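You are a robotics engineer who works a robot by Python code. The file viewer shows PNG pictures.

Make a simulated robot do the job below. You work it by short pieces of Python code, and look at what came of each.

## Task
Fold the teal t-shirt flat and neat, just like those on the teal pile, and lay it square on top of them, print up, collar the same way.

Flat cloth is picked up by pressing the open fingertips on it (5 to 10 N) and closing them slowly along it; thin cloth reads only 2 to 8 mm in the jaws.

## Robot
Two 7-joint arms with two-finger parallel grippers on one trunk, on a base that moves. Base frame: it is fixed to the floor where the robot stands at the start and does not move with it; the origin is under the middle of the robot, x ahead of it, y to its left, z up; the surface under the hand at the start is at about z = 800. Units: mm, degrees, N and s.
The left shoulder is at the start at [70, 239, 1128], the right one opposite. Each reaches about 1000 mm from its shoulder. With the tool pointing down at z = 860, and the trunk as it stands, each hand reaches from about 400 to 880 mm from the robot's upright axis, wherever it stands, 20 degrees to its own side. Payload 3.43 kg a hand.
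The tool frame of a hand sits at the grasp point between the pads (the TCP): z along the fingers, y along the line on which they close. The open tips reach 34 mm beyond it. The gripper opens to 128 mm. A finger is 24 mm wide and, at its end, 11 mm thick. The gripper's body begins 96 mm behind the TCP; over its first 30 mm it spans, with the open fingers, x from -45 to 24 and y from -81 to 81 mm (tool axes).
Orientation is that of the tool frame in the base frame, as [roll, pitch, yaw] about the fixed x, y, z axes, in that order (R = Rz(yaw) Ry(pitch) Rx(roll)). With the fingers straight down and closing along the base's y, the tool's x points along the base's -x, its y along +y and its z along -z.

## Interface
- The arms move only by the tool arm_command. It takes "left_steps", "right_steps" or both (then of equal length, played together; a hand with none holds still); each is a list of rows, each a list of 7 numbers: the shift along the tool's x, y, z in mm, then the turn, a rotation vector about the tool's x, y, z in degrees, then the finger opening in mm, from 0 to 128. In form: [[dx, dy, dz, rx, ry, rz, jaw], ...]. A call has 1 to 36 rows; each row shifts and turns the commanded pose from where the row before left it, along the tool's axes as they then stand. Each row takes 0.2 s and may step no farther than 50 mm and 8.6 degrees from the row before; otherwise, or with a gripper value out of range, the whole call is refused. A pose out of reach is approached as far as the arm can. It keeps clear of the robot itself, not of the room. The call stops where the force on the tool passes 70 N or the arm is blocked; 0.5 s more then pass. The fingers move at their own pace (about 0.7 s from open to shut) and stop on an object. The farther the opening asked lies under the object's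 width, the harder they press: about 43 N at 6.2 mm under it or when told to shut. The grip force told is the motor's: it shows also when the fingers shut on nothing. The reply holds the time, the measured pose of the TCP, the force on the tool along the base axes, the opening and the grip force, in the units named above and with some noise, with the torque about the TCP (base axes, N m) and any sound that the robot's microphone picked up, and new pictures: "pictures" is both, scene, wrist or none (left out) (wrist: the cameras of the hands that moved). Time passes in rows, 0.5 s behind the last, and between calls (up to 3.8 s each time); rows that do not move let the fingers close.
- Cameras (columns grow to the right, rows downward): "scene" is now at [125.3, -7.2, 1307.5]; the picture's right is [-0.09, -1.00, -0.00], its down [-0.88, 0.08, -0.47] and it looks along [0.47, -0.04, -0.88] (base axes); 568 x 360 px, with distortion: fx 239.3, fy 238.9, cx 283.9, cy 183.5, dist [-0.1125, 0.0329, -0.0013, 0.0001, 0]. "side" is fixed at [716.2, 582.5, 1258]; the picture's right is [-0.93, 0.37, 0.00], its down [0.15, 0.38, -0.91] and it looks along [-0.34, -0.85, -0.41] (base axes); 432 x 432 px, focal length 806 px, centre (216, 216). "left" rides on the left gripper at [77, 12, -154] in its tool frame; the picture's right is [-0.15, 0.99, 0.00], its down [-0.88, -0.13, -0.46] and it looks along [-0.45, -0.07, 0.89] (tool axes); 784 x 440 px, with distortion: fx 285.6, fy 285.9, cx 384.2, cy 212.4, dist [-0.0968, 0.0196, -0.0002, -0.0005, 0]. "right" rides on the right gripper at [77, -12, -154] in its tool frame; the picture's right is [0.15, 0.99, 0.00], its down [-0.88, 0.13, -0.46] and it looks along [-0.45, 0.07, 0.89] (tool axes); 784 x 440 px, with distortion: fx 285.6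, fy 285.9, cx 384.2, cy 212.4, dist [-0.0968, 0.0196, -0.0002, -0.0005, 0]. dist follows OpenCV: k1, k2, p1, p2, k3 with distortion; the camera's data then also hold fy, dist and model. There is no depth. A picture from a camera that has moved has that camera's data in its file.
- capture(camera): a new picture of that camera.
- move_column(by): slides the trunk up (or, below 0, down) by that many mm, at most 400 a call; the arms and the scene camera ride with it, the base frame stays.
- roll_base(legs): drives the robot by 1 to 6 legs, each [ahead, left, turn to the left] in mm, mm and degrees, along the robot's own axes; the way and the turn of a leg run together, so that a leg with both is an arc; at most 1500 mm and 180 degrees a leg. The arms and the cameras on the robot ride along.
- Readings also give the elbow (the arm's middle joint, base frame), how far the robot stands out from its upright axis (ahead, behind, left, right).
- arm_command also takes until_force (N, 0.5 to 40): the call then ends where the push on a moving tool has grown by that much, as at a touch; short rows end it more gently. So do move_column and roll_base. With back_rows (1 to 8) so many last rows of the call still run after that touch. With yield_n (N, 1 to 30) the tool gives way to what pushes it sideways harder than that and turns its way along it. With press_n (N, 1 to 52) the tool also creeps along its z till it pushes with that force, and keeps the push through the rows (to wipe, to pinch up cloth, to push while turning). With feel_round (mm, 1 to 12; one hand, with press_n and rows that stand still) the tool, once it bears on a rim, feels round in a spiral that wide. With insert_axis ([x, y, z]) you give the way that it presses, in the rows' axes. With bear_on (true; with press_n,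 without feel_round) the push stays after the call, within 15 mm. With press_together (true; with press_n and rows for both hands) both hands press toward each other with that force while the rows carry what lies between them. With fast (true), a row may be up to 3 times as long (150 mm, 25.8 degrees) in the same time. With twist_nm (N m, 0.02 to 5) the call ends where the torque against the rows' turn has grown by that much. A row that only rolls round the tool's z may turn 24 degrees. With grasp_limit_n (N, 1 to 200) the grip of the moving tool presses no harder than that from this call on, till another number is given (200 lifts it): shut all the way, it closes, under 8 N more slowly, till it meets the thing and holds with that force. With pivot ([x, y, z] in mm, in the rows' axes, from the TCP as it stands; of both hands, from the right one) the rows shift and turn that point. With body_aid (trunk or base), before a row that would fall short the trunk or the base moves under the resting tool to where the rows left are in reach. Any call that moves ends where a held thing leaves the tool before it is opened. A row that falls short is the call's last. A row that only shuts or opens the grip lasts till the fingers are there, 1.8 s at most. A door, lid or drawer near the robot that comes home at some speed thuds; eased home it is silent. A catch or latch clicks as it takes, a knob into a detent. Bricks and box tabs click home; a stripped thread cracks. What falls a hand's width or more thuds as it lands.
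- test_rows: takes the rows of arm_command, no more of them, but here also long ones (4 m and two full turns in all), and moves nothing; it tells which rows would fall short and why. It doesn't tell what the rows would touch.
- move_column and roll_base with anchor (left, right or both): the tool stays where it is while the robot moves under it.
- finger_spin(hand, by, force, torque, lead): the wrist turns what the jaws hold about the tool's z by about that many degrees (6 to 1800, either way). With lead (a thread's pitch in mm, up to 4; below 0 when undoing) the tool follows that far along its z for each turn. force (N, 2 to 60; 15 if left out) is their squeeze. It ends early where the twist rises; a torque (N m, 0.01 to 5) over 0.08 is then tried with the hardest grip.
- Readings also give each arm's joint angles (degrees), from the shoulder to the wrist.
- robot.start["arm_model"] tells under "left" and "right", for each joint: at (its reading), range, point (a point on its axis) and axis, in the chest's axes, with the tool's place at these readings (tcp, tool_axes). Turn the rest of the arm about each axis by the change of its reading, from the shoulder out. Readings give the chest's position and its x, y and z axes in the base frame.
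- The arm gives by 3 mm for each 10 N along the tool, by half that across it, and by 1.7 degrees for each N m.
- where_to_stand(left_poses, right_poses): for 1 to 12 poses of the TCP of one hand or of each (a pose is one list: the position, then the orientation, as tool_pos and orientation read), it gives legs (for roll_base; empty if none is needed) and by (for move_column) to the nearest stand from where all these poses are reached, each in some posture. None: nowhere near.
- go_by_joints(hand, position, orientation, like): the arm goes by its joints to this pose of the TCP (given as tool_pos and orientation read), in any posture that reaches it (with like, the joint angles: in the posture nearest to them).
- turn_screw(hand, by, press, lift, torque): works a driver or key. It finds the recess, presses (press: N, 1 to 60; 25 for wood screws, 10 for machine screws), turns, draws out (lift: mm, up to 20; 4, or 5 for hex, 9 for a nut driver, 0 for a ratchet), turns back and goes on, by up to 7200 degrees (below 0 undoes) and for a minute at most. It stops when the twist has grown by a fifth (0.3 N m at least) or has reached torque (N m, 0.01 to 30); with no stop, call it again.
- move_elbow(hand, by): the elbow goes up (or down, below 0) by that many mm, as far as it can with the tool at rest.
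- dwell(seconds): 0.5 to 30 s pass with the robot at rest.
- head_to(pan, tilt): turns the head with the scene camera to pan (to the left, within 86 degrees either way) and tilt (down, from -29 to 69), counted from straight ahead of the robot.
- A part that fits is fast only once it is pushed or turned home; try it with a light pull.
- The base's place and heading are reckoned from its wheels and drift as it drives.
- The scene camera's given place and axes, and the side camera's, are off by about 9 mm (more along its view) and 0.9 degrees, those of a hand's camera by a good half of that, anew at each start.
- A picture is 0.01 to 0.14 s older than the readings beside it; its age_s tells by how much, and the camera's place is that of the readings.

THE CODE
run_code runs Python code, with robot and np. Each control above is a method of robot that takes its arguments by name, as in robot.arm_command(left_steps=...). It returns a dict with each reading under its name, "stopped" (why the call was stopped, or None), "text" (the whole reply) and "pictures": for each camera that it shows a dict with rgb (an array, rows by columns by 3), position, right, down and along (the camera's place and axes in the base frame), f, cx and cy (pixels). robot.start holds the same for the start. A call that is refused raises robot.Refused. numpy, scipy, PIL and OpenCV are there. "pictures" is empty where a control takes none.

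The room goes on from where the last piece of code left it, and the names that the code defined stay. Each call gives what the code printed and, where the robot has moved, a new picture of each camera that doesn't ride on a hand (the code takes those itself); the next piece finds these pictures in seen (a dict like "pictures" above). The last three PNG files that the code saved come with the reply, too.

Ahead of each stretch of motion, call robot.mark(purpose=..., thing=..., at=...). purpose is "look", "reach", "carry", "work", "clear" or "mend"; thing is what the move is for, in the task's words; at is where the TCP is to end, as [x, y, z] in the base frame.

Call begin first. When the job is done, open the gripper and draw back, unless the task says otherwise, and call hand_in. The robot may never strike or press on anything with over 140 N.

Request:
begin()

```text
The code runs in /workdir/runs/start0.
time: 0.0
left_tool_pos: [596.7, 197.0, 1087.9]
left_orientation: [179.9, -0.1, 180.0]
left_contact_force: [0.0, 0.0, 0.0]
left_moment: [0.0, 0.0, 0.0]
left_width: 128.0
left_grasp_force: 0.2
left_joint angles: [115.1, 36.9, -96.5, 96.9, -69.1, 96.3, -120.0]
left_elbow: [399.0, 471.0, 1278.0]
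right_tool_pos: [494.6, -311.2, 1081.2]
right_orientation: [-180.0, 0.0, -180.0]
right_contact_force: [0.0, 0.0, 0.0]
right_moment: [0.0, 0.0, 0.0]
right_width: 128.0
right_grasp_force: 0.1
right_joint angles: [120.8, 57.0, -98.3, 116.1, -67.3, 98.4, -120.4]
right_elbow: [296.0, -581.0, 1257.0]
trunk travel left (down, up): [-608.0, 332.0]
robot x, y, heading: [1.9, -0.6, -0.1]
stands out: [650.0, 300.0, 550.0, 660.0]
chest position: [4.4, -0.6, 1127.4]
chest axes: [[1.0, 0.0, -0.0039], [0.0, 1.0, 0.0005], [0.0039, -0.0005, 1.0]]
head pan, tilt: [-5.3, 61.9]
at 0 s; pictures: scene, side
```

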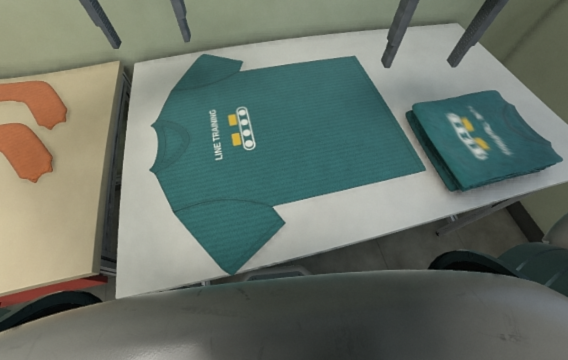

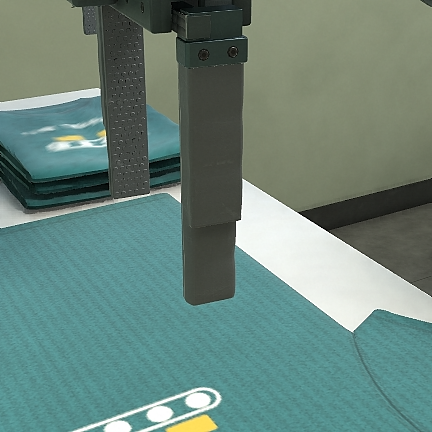

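```python
from PIL import Image
import cv2, json
print(robot.start.keys())
P={}
for c in ['scene','side','left','right']:
    r=robot.capture(camera=c)
    P[c]=r['pictures'][c]
    print(c,{k:v for k,v in P[c].items() if k!='rgb'})
def save(p,name,s=2,crop=None):
    im=Image.fromarray(p['rgb'])
    if crop: im=im.crop(crop)
    im.resize((int(im.width*s),int(im.height*s)),Image.LANCZOS).save(name)
save(P['scene'],'scene.png',3); save(P['left'],'left.png',2); save(P['right'],'right.png',2)
print(robot.start['arm_model'])
```

```text
dict_keys(['stopped', 'text', 'time', 'left_tool_pos', 'left_orientation', 'left_contact_force', 'left_moment', 'left_width', 'left_grasp_force', 'left_joint angles', 'left_elbow', 'right_tool_pos', 'right_orientation', 'right_contact_force', 'right_moment', 'right_width', 'right_grasp_force', 'right_joint angles', 'right_elbow', 'trunk travel left (down, up)', 'robot x, y, heading', 'stands out', 'chest position', 'chest axes', 'head pan, tilt', 'pictures', 'arm_model'])
scene {'position': array([ 125.3,   -7.2, 1307.5]), 'right': array([-9.260e-02, -9.957e-01, -1.000e-04]), 'down': array([-0.8798,  0.0819, -0.4683]), 'along': array([ 0.4663, -0.0432, -0.8836]), 'f': 239.3, 'cx': 283.9, 'cy': 183.5, 'fy': 238.9, 'dist': array([-1.125e-01,  3.290e-02, -1.300e-03,  1.000e-04,  0.000e+00]), 'model': 'radial', 'age_s': 0.035}
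side {'position': array([ 716.2,  582.5, 1258. ]), 'right': array([-0.929 ,  0.3702,  0.    ]), 'down': array([ 0.1523,  0.3821, -0.9115]), 'along': array([-0.3374, -0.8467, -0.4114]), 'f': 806.1, 'cx': 216.0, 'cy': 216.0, 'age_s': 0.03}
left {'position': array([ 520.1,  208.9, 1241.4]), 'right': array([0.1462, 0.9892, 0.0031]), 'down': array([ 0.8824, -0.1318,  0.4516]), 'along': array([ 0.4472, -0.0633, -0.8921]), 'f': 285.6, 'cx': 384.2, 'cy': 212.4, 'fy': 285.9, 'dist': array([-0.0968,  0.0196, -0.0002, -0.0005,  0.    ]), 'model': 'radial', 'age_s': 0.039}
right {'position': array([ 416.2, -323.2, 1234.1]), 'right': array([-0.1458,  0.9893,  0.0038]), 'down': array([0.8816, 0.1282, 0.4542]), 'along': array([ 0.4489,  0.0696, -0.8909]), 'f': 285.6, 'cx': 384.2, 'cy': 212.4, 'fy': 285.9, 'dist': array([-0.0968,  0.0196, -0.0002, -0.0005,  0.    ]), 'model': 'radial', 'age_s': 0.033}
{'left': {'at': [115.14, 36.94, -96.49, 96.95, -69.13, 96.25, -119.95], 'range': [[-66.0, 170.0], [-23.0, 147.0], [-147.0, 147.0], [2.0, 144.0], [-164.0, 164.0], [-115.0, 115.0], [-172.0, 172.0]], 'point': [[65.6, 163.9, 0.5], [65.6, 240.0, 0.5], [158.4, 317.3, 44.5], [394.2, 471.6, 152.1], [473.4, 395.2, 175.8], [587.0, 198.1, 201.3], [587.2, 198.1, 146.3]], 'axis': [[0.0, -1.0, 0.0005], [-0.4284, 0.0005, 0.9036], [-0.7222, -0.6011, -0.3421], [0.3643, 0.0898, -0.927], [-0.4962, 0.861, -0.1116], [0.8661, 0.4998, 0.0045], [-0.0053, 0.0001, 1.0]], 'slides': [False, False, False, False, False, False, False], 'tcp': [588.2, 198.1, -34.7], 'tool_axes': [[-1.0, -0.0005, -0.0053], [-0.0005, 1.0, -0.0001], [0.0053, -0.0001, -1.0]]}, 'right': {'at': [120.82, 56.97, -98.27, 116.08, -67.33, 98.41, -120.39], 'range': [[-66.0, 170.0], [-23.0, 147.0], [-147.0, 147.0], [2.0, 144.0], [-164.0, 164.0], [-115.0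, 115.0], [-172.0, 172.0]], 'point': [[65.6, -162.7, 0.7], [65.6, -238.9, 0.7], [125.6, -346.6, 36.9], [291.3, -580.3, 131.3], [370.1, -505.3, 160.0], [484.5, -310.0, 194.3], [484.8, -310.0, 139.3]], 'axis': [[0.0, -1.0, 0.0005], [0.5157, -0.0004, -0.8567], [0.467, -0.8382, 0.2816], [-0.4071, 0.0788, 0.91], [0.4997, 0.8531, 0.1497], [-0.8624, 0.5062, -0.0062], [0.007, -0.0002, -1.0]], 'slides': [False, False, False, False, False, False, False], 'tcp': [486.1, -310.1, -41.7], 'tool_axes': [[-1.0, 0.0003, -0.007], [0.0003, 1.0, -0.0002], [0.007, -0.0002, -1.0]]}}
at 0 s; pictures: scene.png, left.png, right.png
```

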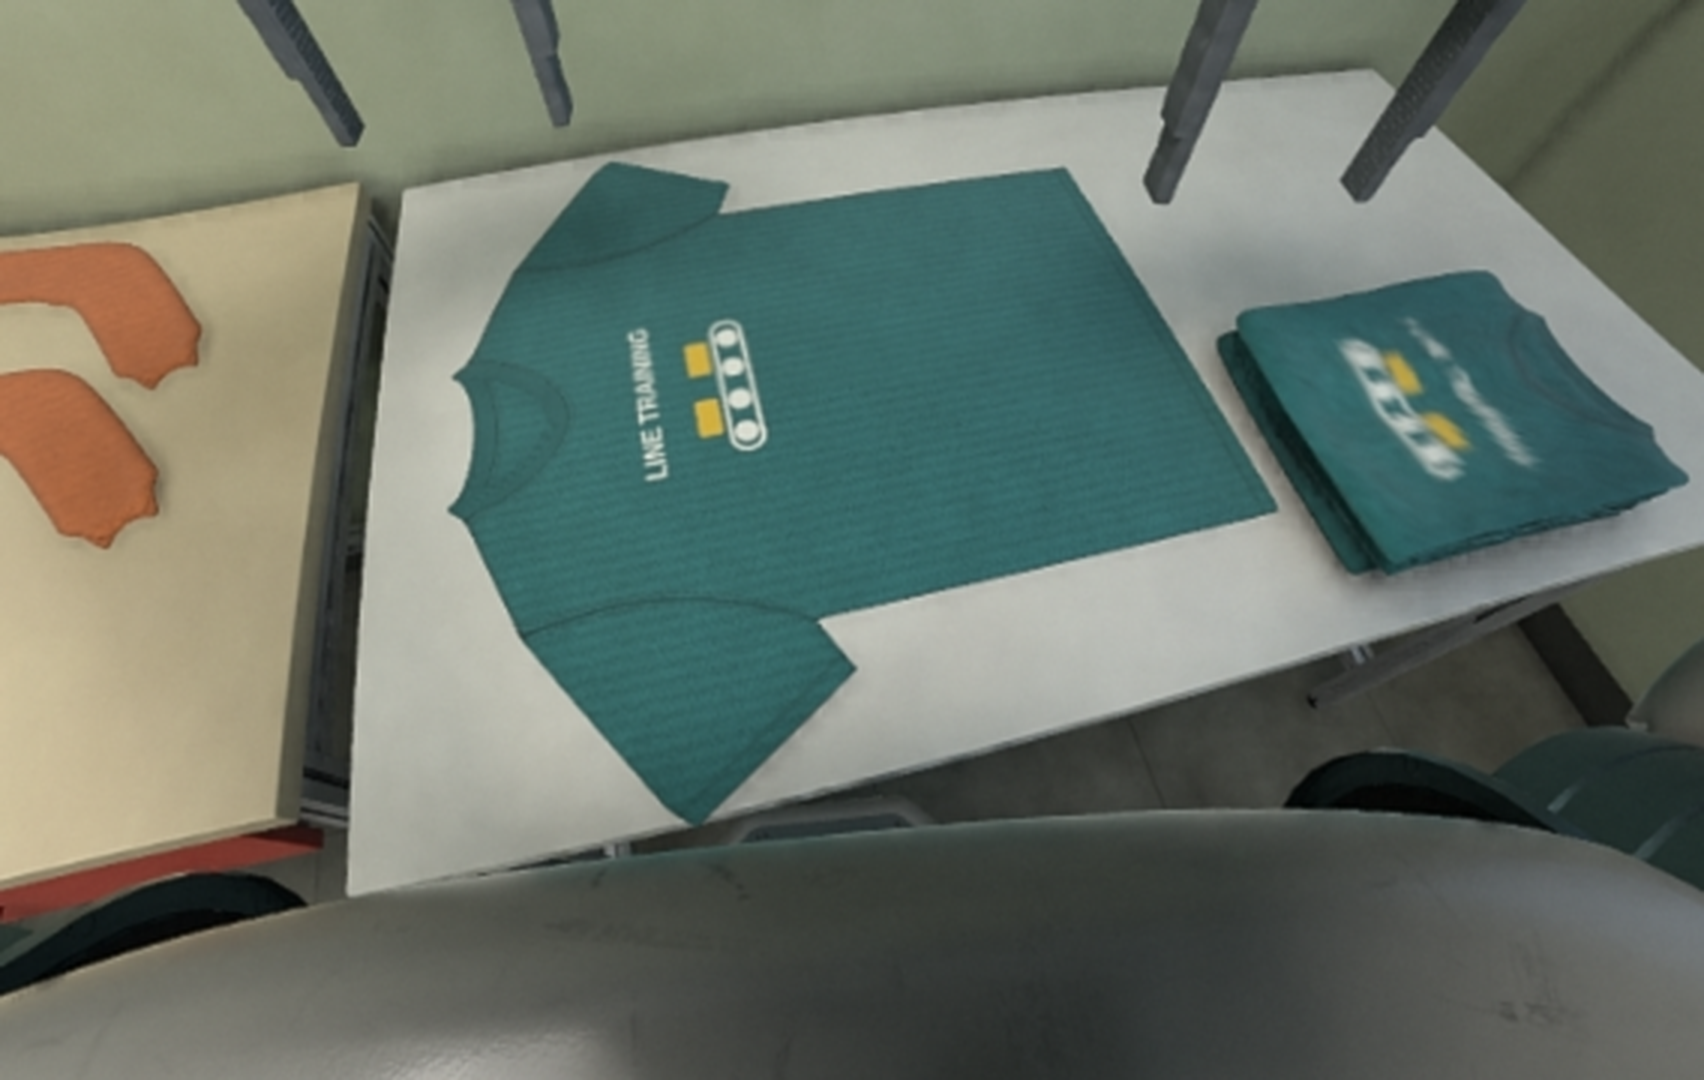

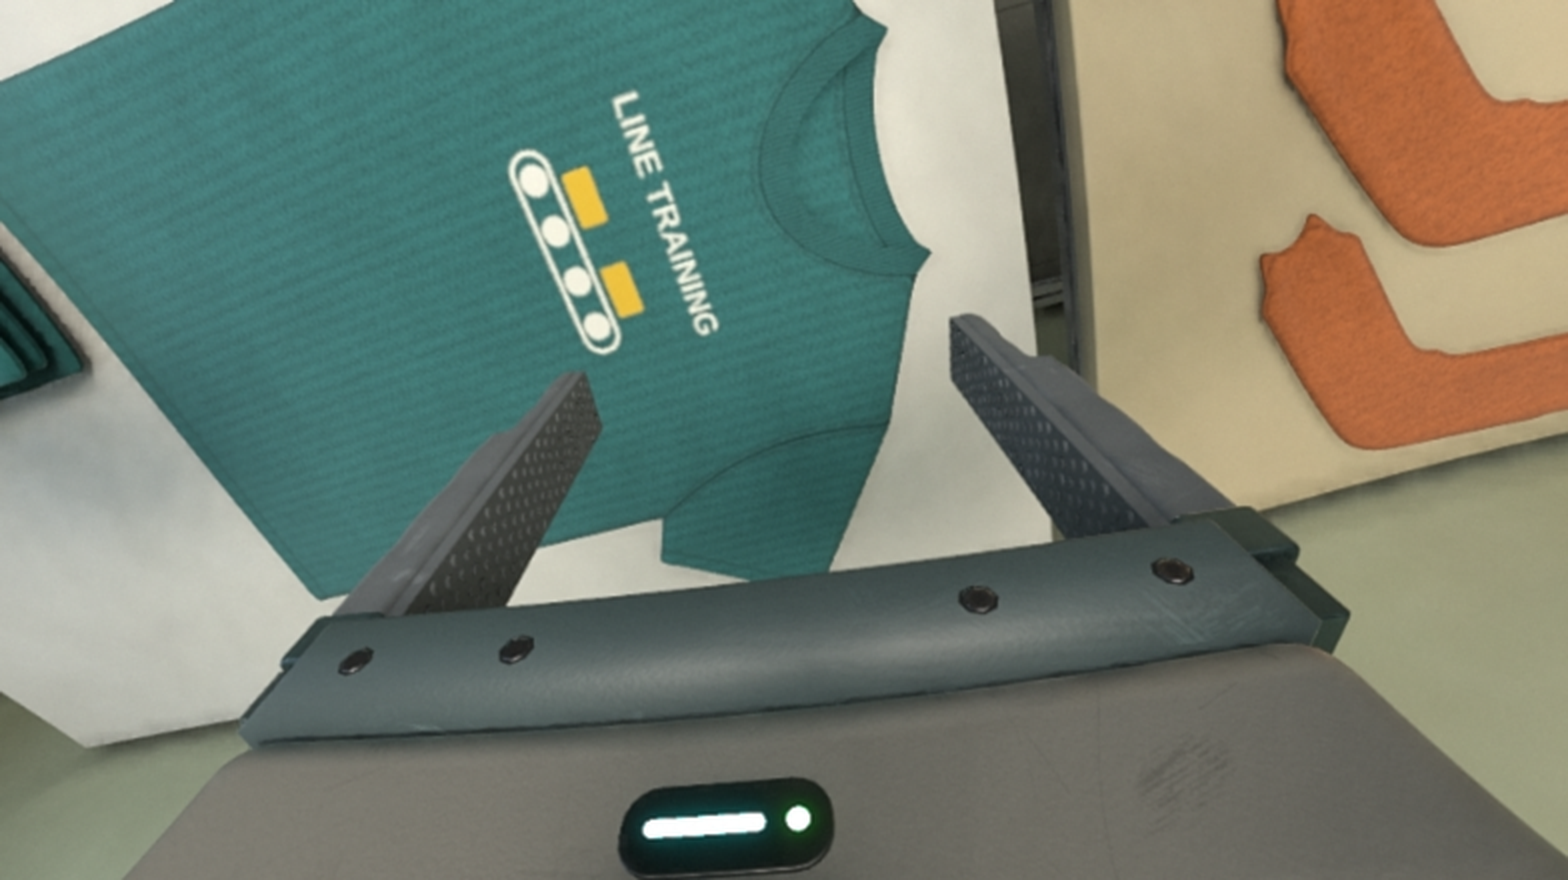

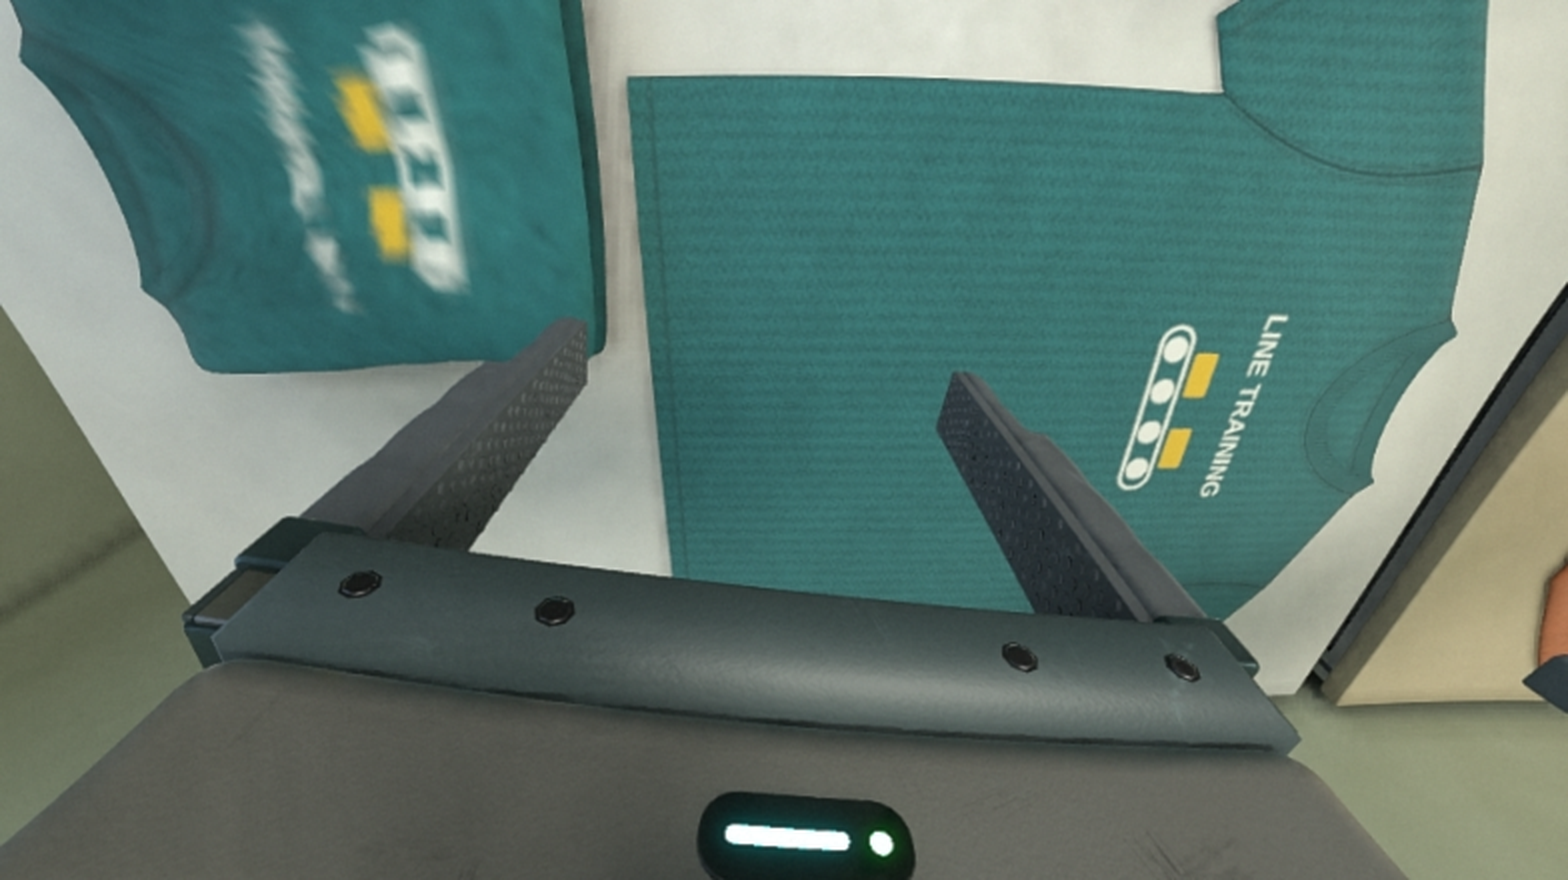

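```python
def K(p):
    return np.array([[p['f'],0,p['cx']],[0,p.get('fy',p['f']),p['cy']],[0,0,1.]])
def D(p): return np.array(p.get('dist',np.zeros(5)),float)
def RR(p): return np.array([p['right'],p['down'],p['along']],float)
def ray(p,u,v):
    n=cv2.undistortPointsIter(np.array([[[u,v]]],float),K(p),D(p),None,None,(3,100,1e-9))[0,0]
    d=RR(p).T@np.array([n[0],n[1],1.]); return d/np.linalg.norm(d)
def hit(p,u,v,z=800):
    d=ray(p,u,v); o=np.array(p['position'],float); return o+d*(z-o[2])/d[2]
def proj(p,X):
    X=np.atleast_2d(np.array(X,float)); c=(X-p['position'])@RR(p).T
    x=c[:,0]/c[:,2]; y=c[:,1]/c[:,2]; k=D(p); r2=x*x+y*y
    g=1+k[0]*r2+k[1]*r2*r2+k[4]*r2**3
    xd=x*g+2*k[2]*x*y+k[3]*(r2+2*x*x); yd=y*g+k[2]*(r2+2*y*y)+2*k[3]*x*y
    uv=np.stack([p['f']*xd+p['cx'],p.get('fy',p['f'])*yd+p['cy']],1)
    uv[(c[:,2]<=1)|(r2>4.5)]=-1000
    return uv
def tri(obs):
    A=np.zeros((3,3));b=np.zeros(3)
    for p,u,v in obs:
        d=ray(p,u,v);M=np.eye(3)-np.outer(d,d);A+=M;b+=M@p['position']
    X=np.linalg.solve(A,b)
    return X,[round(float(np.linalg.norm(np.cross(X-p['position'],ray(p,u,v)))),1) for p,u,v in obs]
def ortho(p,name=None,z=800,xr=(50,900),yr=(-950,450),s=1.2,grid=100,pts=None):
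    xs=np.arange(xr[1],xr[0],-1/s); ys=np.arange(yr[1],yr[0],-1/s)
    Y,X=np.meshgrid(ys,xs)
    uv=proj(p,np.stack([X.ravel(),Y.ravel(),np.full(X.size,z)],1)).astype(np.float32)
    im=cv2.remap(p['rgb'],uv[:,0].reshape(X.shape),uv[:,1].reshape(X.shape),cv2.INTER_CUBIC)
    if grid:
        ov=im.copy()
        for x in range(int(np.ceil(xr[0]/grid))*grid,xr[1],grid):
            r=int((xr[1]-x)*s); cv2.line(ov,(0,r),(im.shape[1],r),(255,255,0),1); cv2.putText(im,str(x),(2,r-2),0,0.45,(255,0,0),1); cv2.putText(ov,str(x),(2,r-2),0,0.45,(255,0,0),1)
        for y in range(int(np.ceil(yr[0]/grid))*grid,yr[1],grid):
            c=int((yr[1]-y)*s); cv2.line(ov,(c,0),(c,im.shape[0]),(255,255,0),1); cv2.putText(im,str(y),(c+2,12),0,0.45,(255,0,0),1); cv2.putText(ov,str(y),(c+2,12),0,0.45,(255,0,0),1)
        im=cv2.addWeighted(im,0.65,ov,0.35,0)
    if pts is not None:
        for q in pts: cv2.circle(im,(int((yr[1]-q[1])*s),int((xr[1]-q[0])*s)),3,(255,0,0),-1)
    if name: Image.fromarray(im).save(name)
    return im
ortho(P['scene'],'o1.png'); ortho(P['left'],'o2.png'); ortho(P['right'],'o3.png')
S=lambda u,v:(P['scene'],(u+.5)/3-.5,(v+.5)/3-.5)
L=lambda u,v:(P['left'],(u+.5)/2-.5,(v+.5)/2-.5)
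R=lambda u,v:(P['right'],(u+.5)/2-.5,(v+.5)/2-.5)
np.set_printoptions(precision=1,suppress=True)
for n,o in dict(c1=[S(747,431),L(533,181),R(1176,349)],c4=[S(727,337),L(597,326),R(1134,470)],collN=[S(448,511),L(887,29),R(1456,335)],collF=[S(452,377),L(931,253),R(1374,482)],hemN=[S(1277,511),R(628,77)],hemF=[S(1066,168),L(319,600),(P['side'],169,193)],pitF=[S(720,214),L(661,519),(P['side'],353,332)],pitN=[S(818,622),R(1225,95)]).items():
    print(n,tri(o),[hit(*q)[:2] for q in o])
```

```text
c1 (array([516.8,  42.1, 803.4]), [7.4, 4.4, 5.1]) [array([521.9,  49.8]), array([518. ,  36.3]), array([514.5,  39.1])]
c4 (array([633. ,  58.9, 801.7]), [8.0, 4.2, 5.0]) [array([638. ,  67.1]), array([632.6,  54. ]), array([632.2,  53.7])]
collN (array([459.8, 301.1, 803.2]), [5.1, 3.3, 2.8]) [array([464. , 309.1]), array([460.7, 298.7]), array([458.4, 301.5])]
collF (array([612. , 324.7, 803. ]), [6.2, 4.2, 3.3]) [array([617.9, 334.2]), array([614. , 321.5]), array([610.7, 323.7])]
hemN (array([ 396.3, -414.1,  792.1]), [11.3, 11.3]) [array([ 398.3, -398. ]), array([ 389.2, -421. ])]
hemF (array([ 581.5,  -99. , 1011.7]), [95.8, 120.4, 92.0]) [array([ 880.1, -330. ]), array([ 882.1, -346.2]), array([ 374.4, -462.3])]
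pitF (array([ 556.5,  135.7, 1016.3]), [94.6, 99.2, 116.4]) [array([827.5,  74.9]), array([824.8,  61.6]), array([316.6, -32.7])]
pitN (array([331.7,  -2.9, 798.8]), [4.5, 4.5]) [array([335. ,  -0.1]), array([328.9,  -7.5])]
at 0 s; pictures: o1.png, o2.png, o3.png
```

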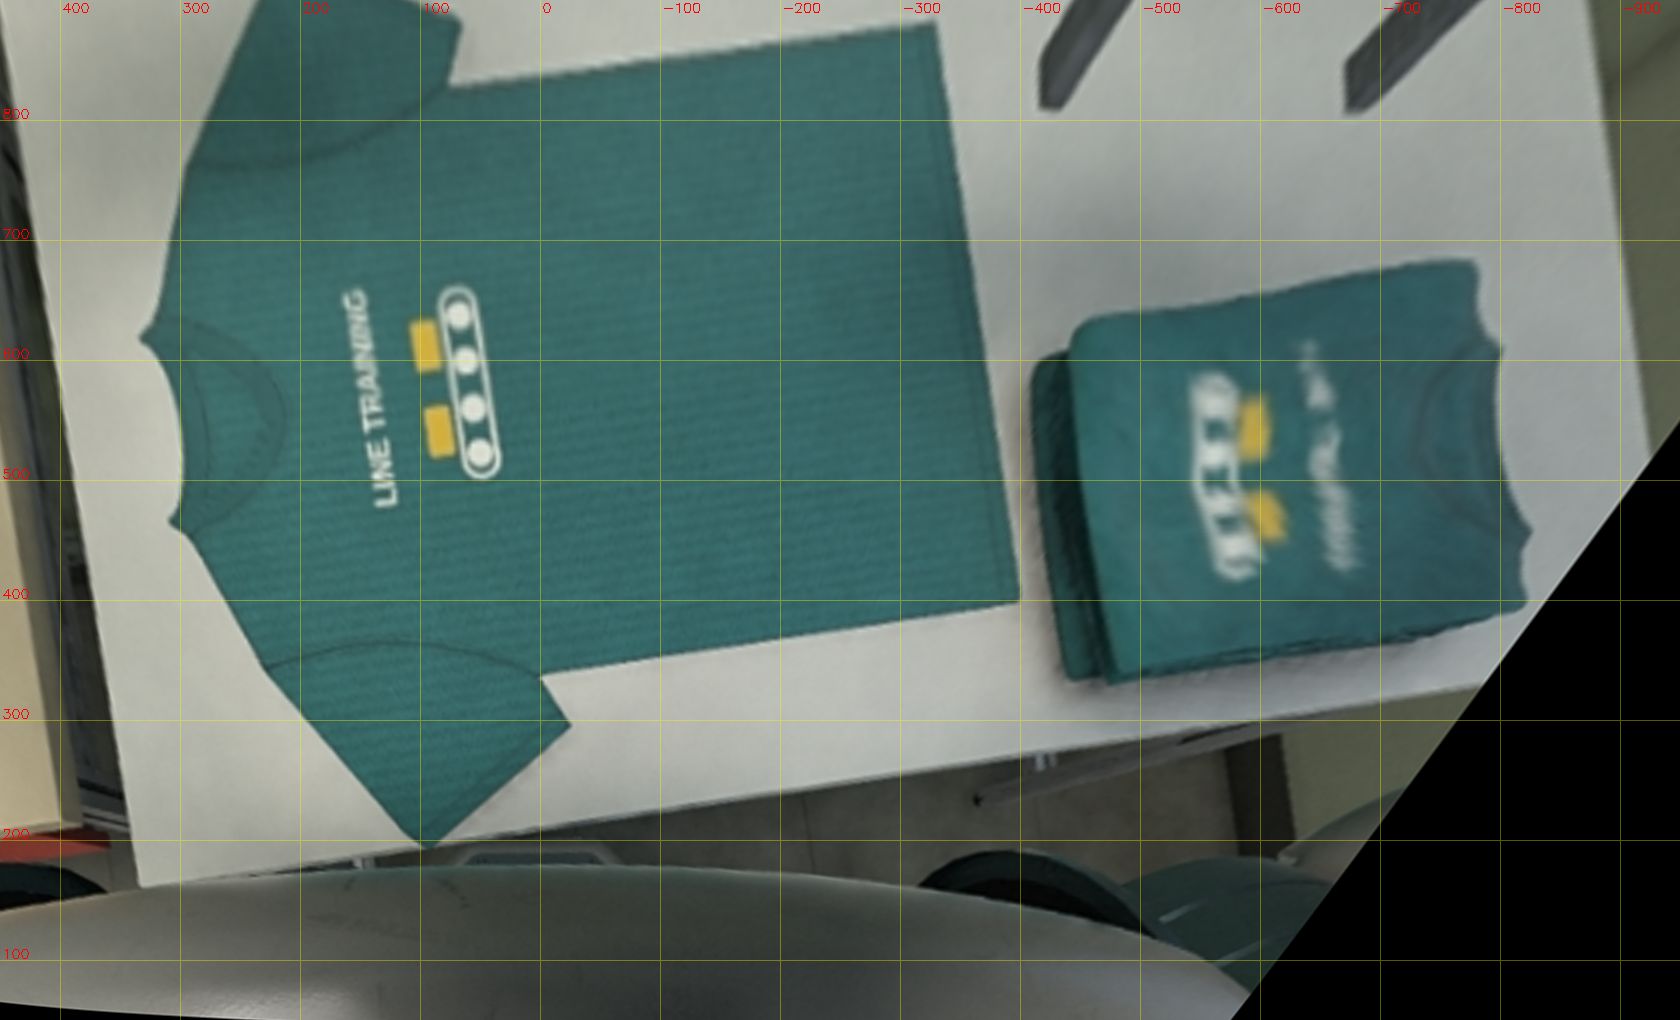

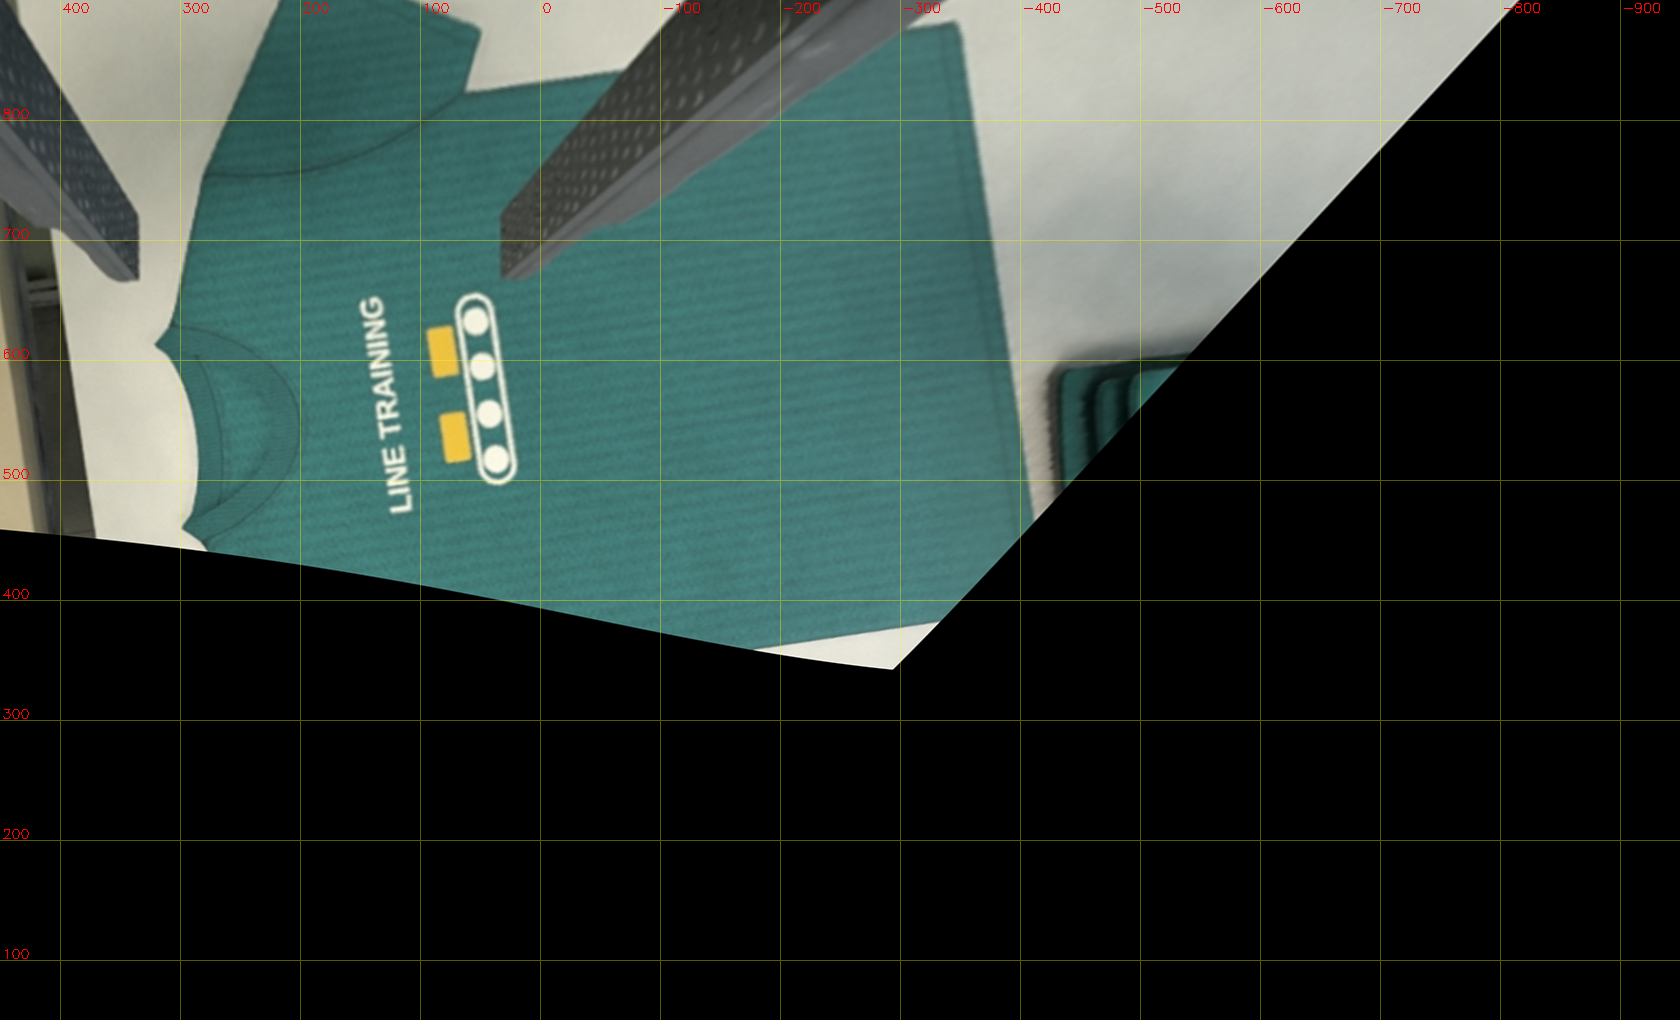

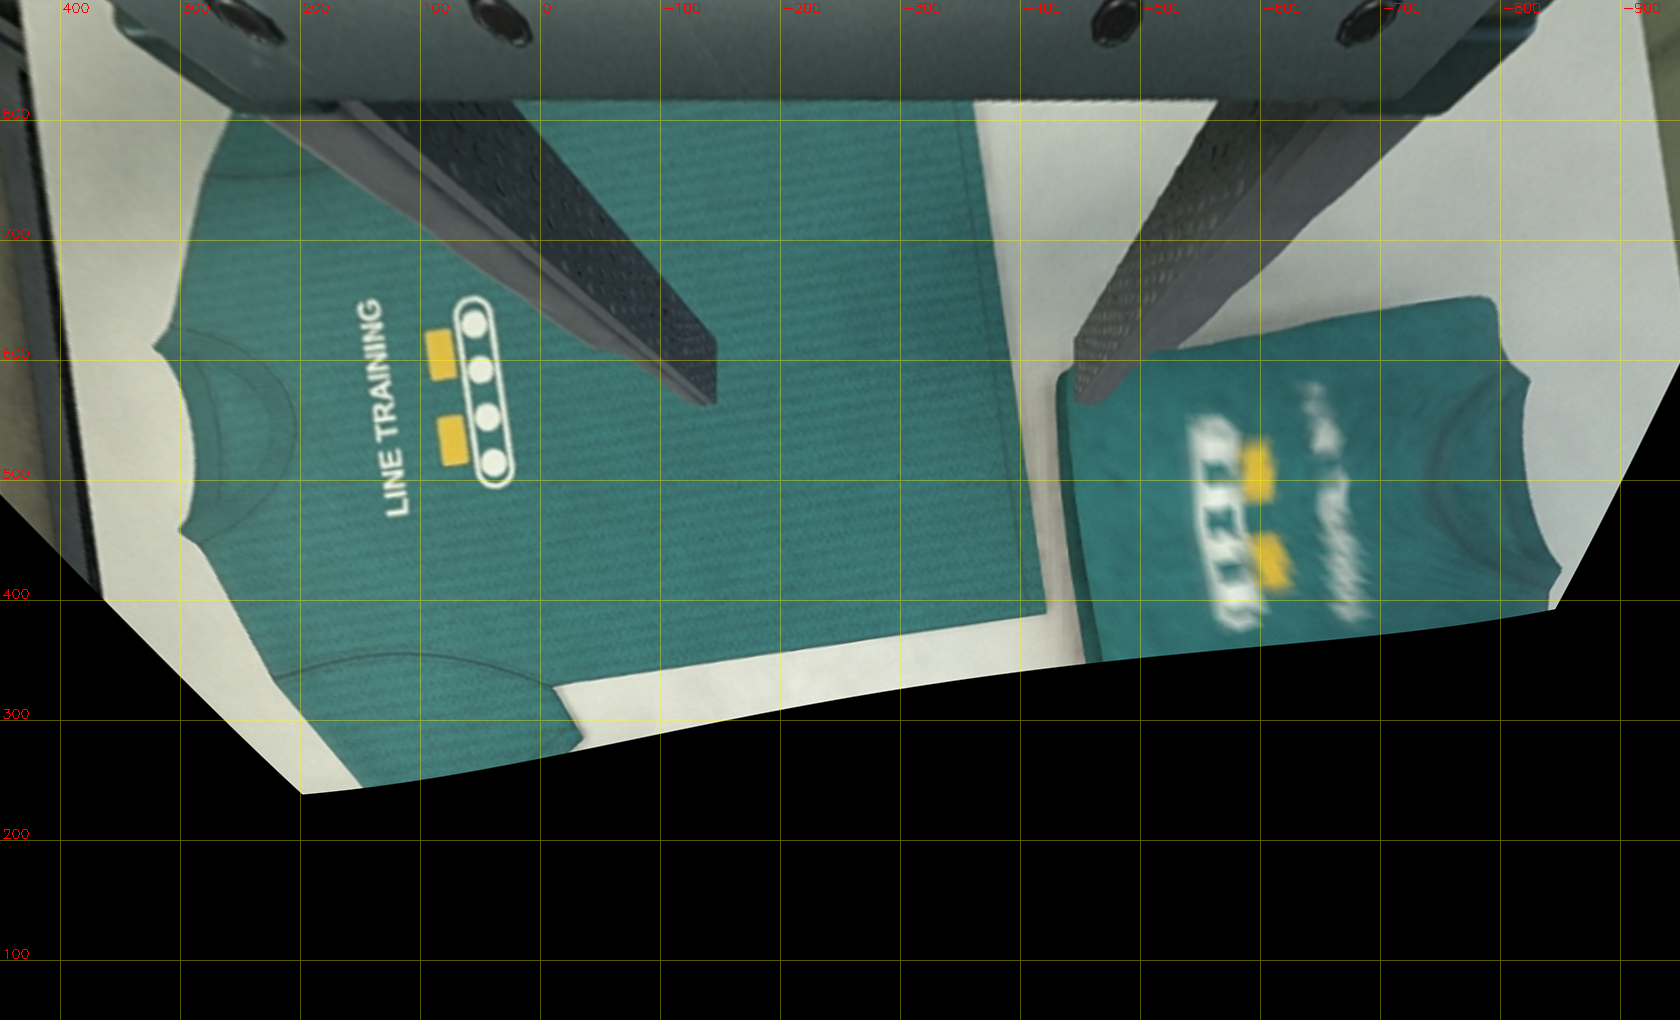

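```python
def avgcap(c,n=6):
    ps=[robot.capture(camera=c)['pictures'][c] for i in range(n)]
    p=dict(ps[-1]); p['rgb']=np.clip(np.mean([q['rgb'].astype(float) for q in ps],0)+.5,0,255).astype(np.uint8); return p
for c in P: P[c]=avgcap(c)
def gam(p,g=0.6):
    q=dict(p); q['rgb']=(255*(p['rgb']/255.)**g).astype(np.uint8); return q
save(gam(P['side']),'a.png',7,(0,80,220,230)); save(gam(P['scene']),'b.png',8,(390,75,568,205))
ortho(P['scene'],'c.png',xr=(100,1150),yr=(-1000,500),s=1)
print(tri([S(1408,372),R(388,223)]),tri([S(1447,431),R(363,110)]),tri([S(1543,319),R(141,288)]),tri([S(1651,429),R(21,58)]))
```

```text
(array([ 503.4, -561.6,  843.7]), [10.0, 10.0]) (array([ 434.9, -566.4,  846. ]), [11.8, 11.8]) (array([ 573.2, -765.7,  835.5]), [13.6, 13.6]) (array([ 428.8, -779.9,  841.6]), [13.4, 13.4])
at 0 s; pictures: a.png, b.png, c.png
```

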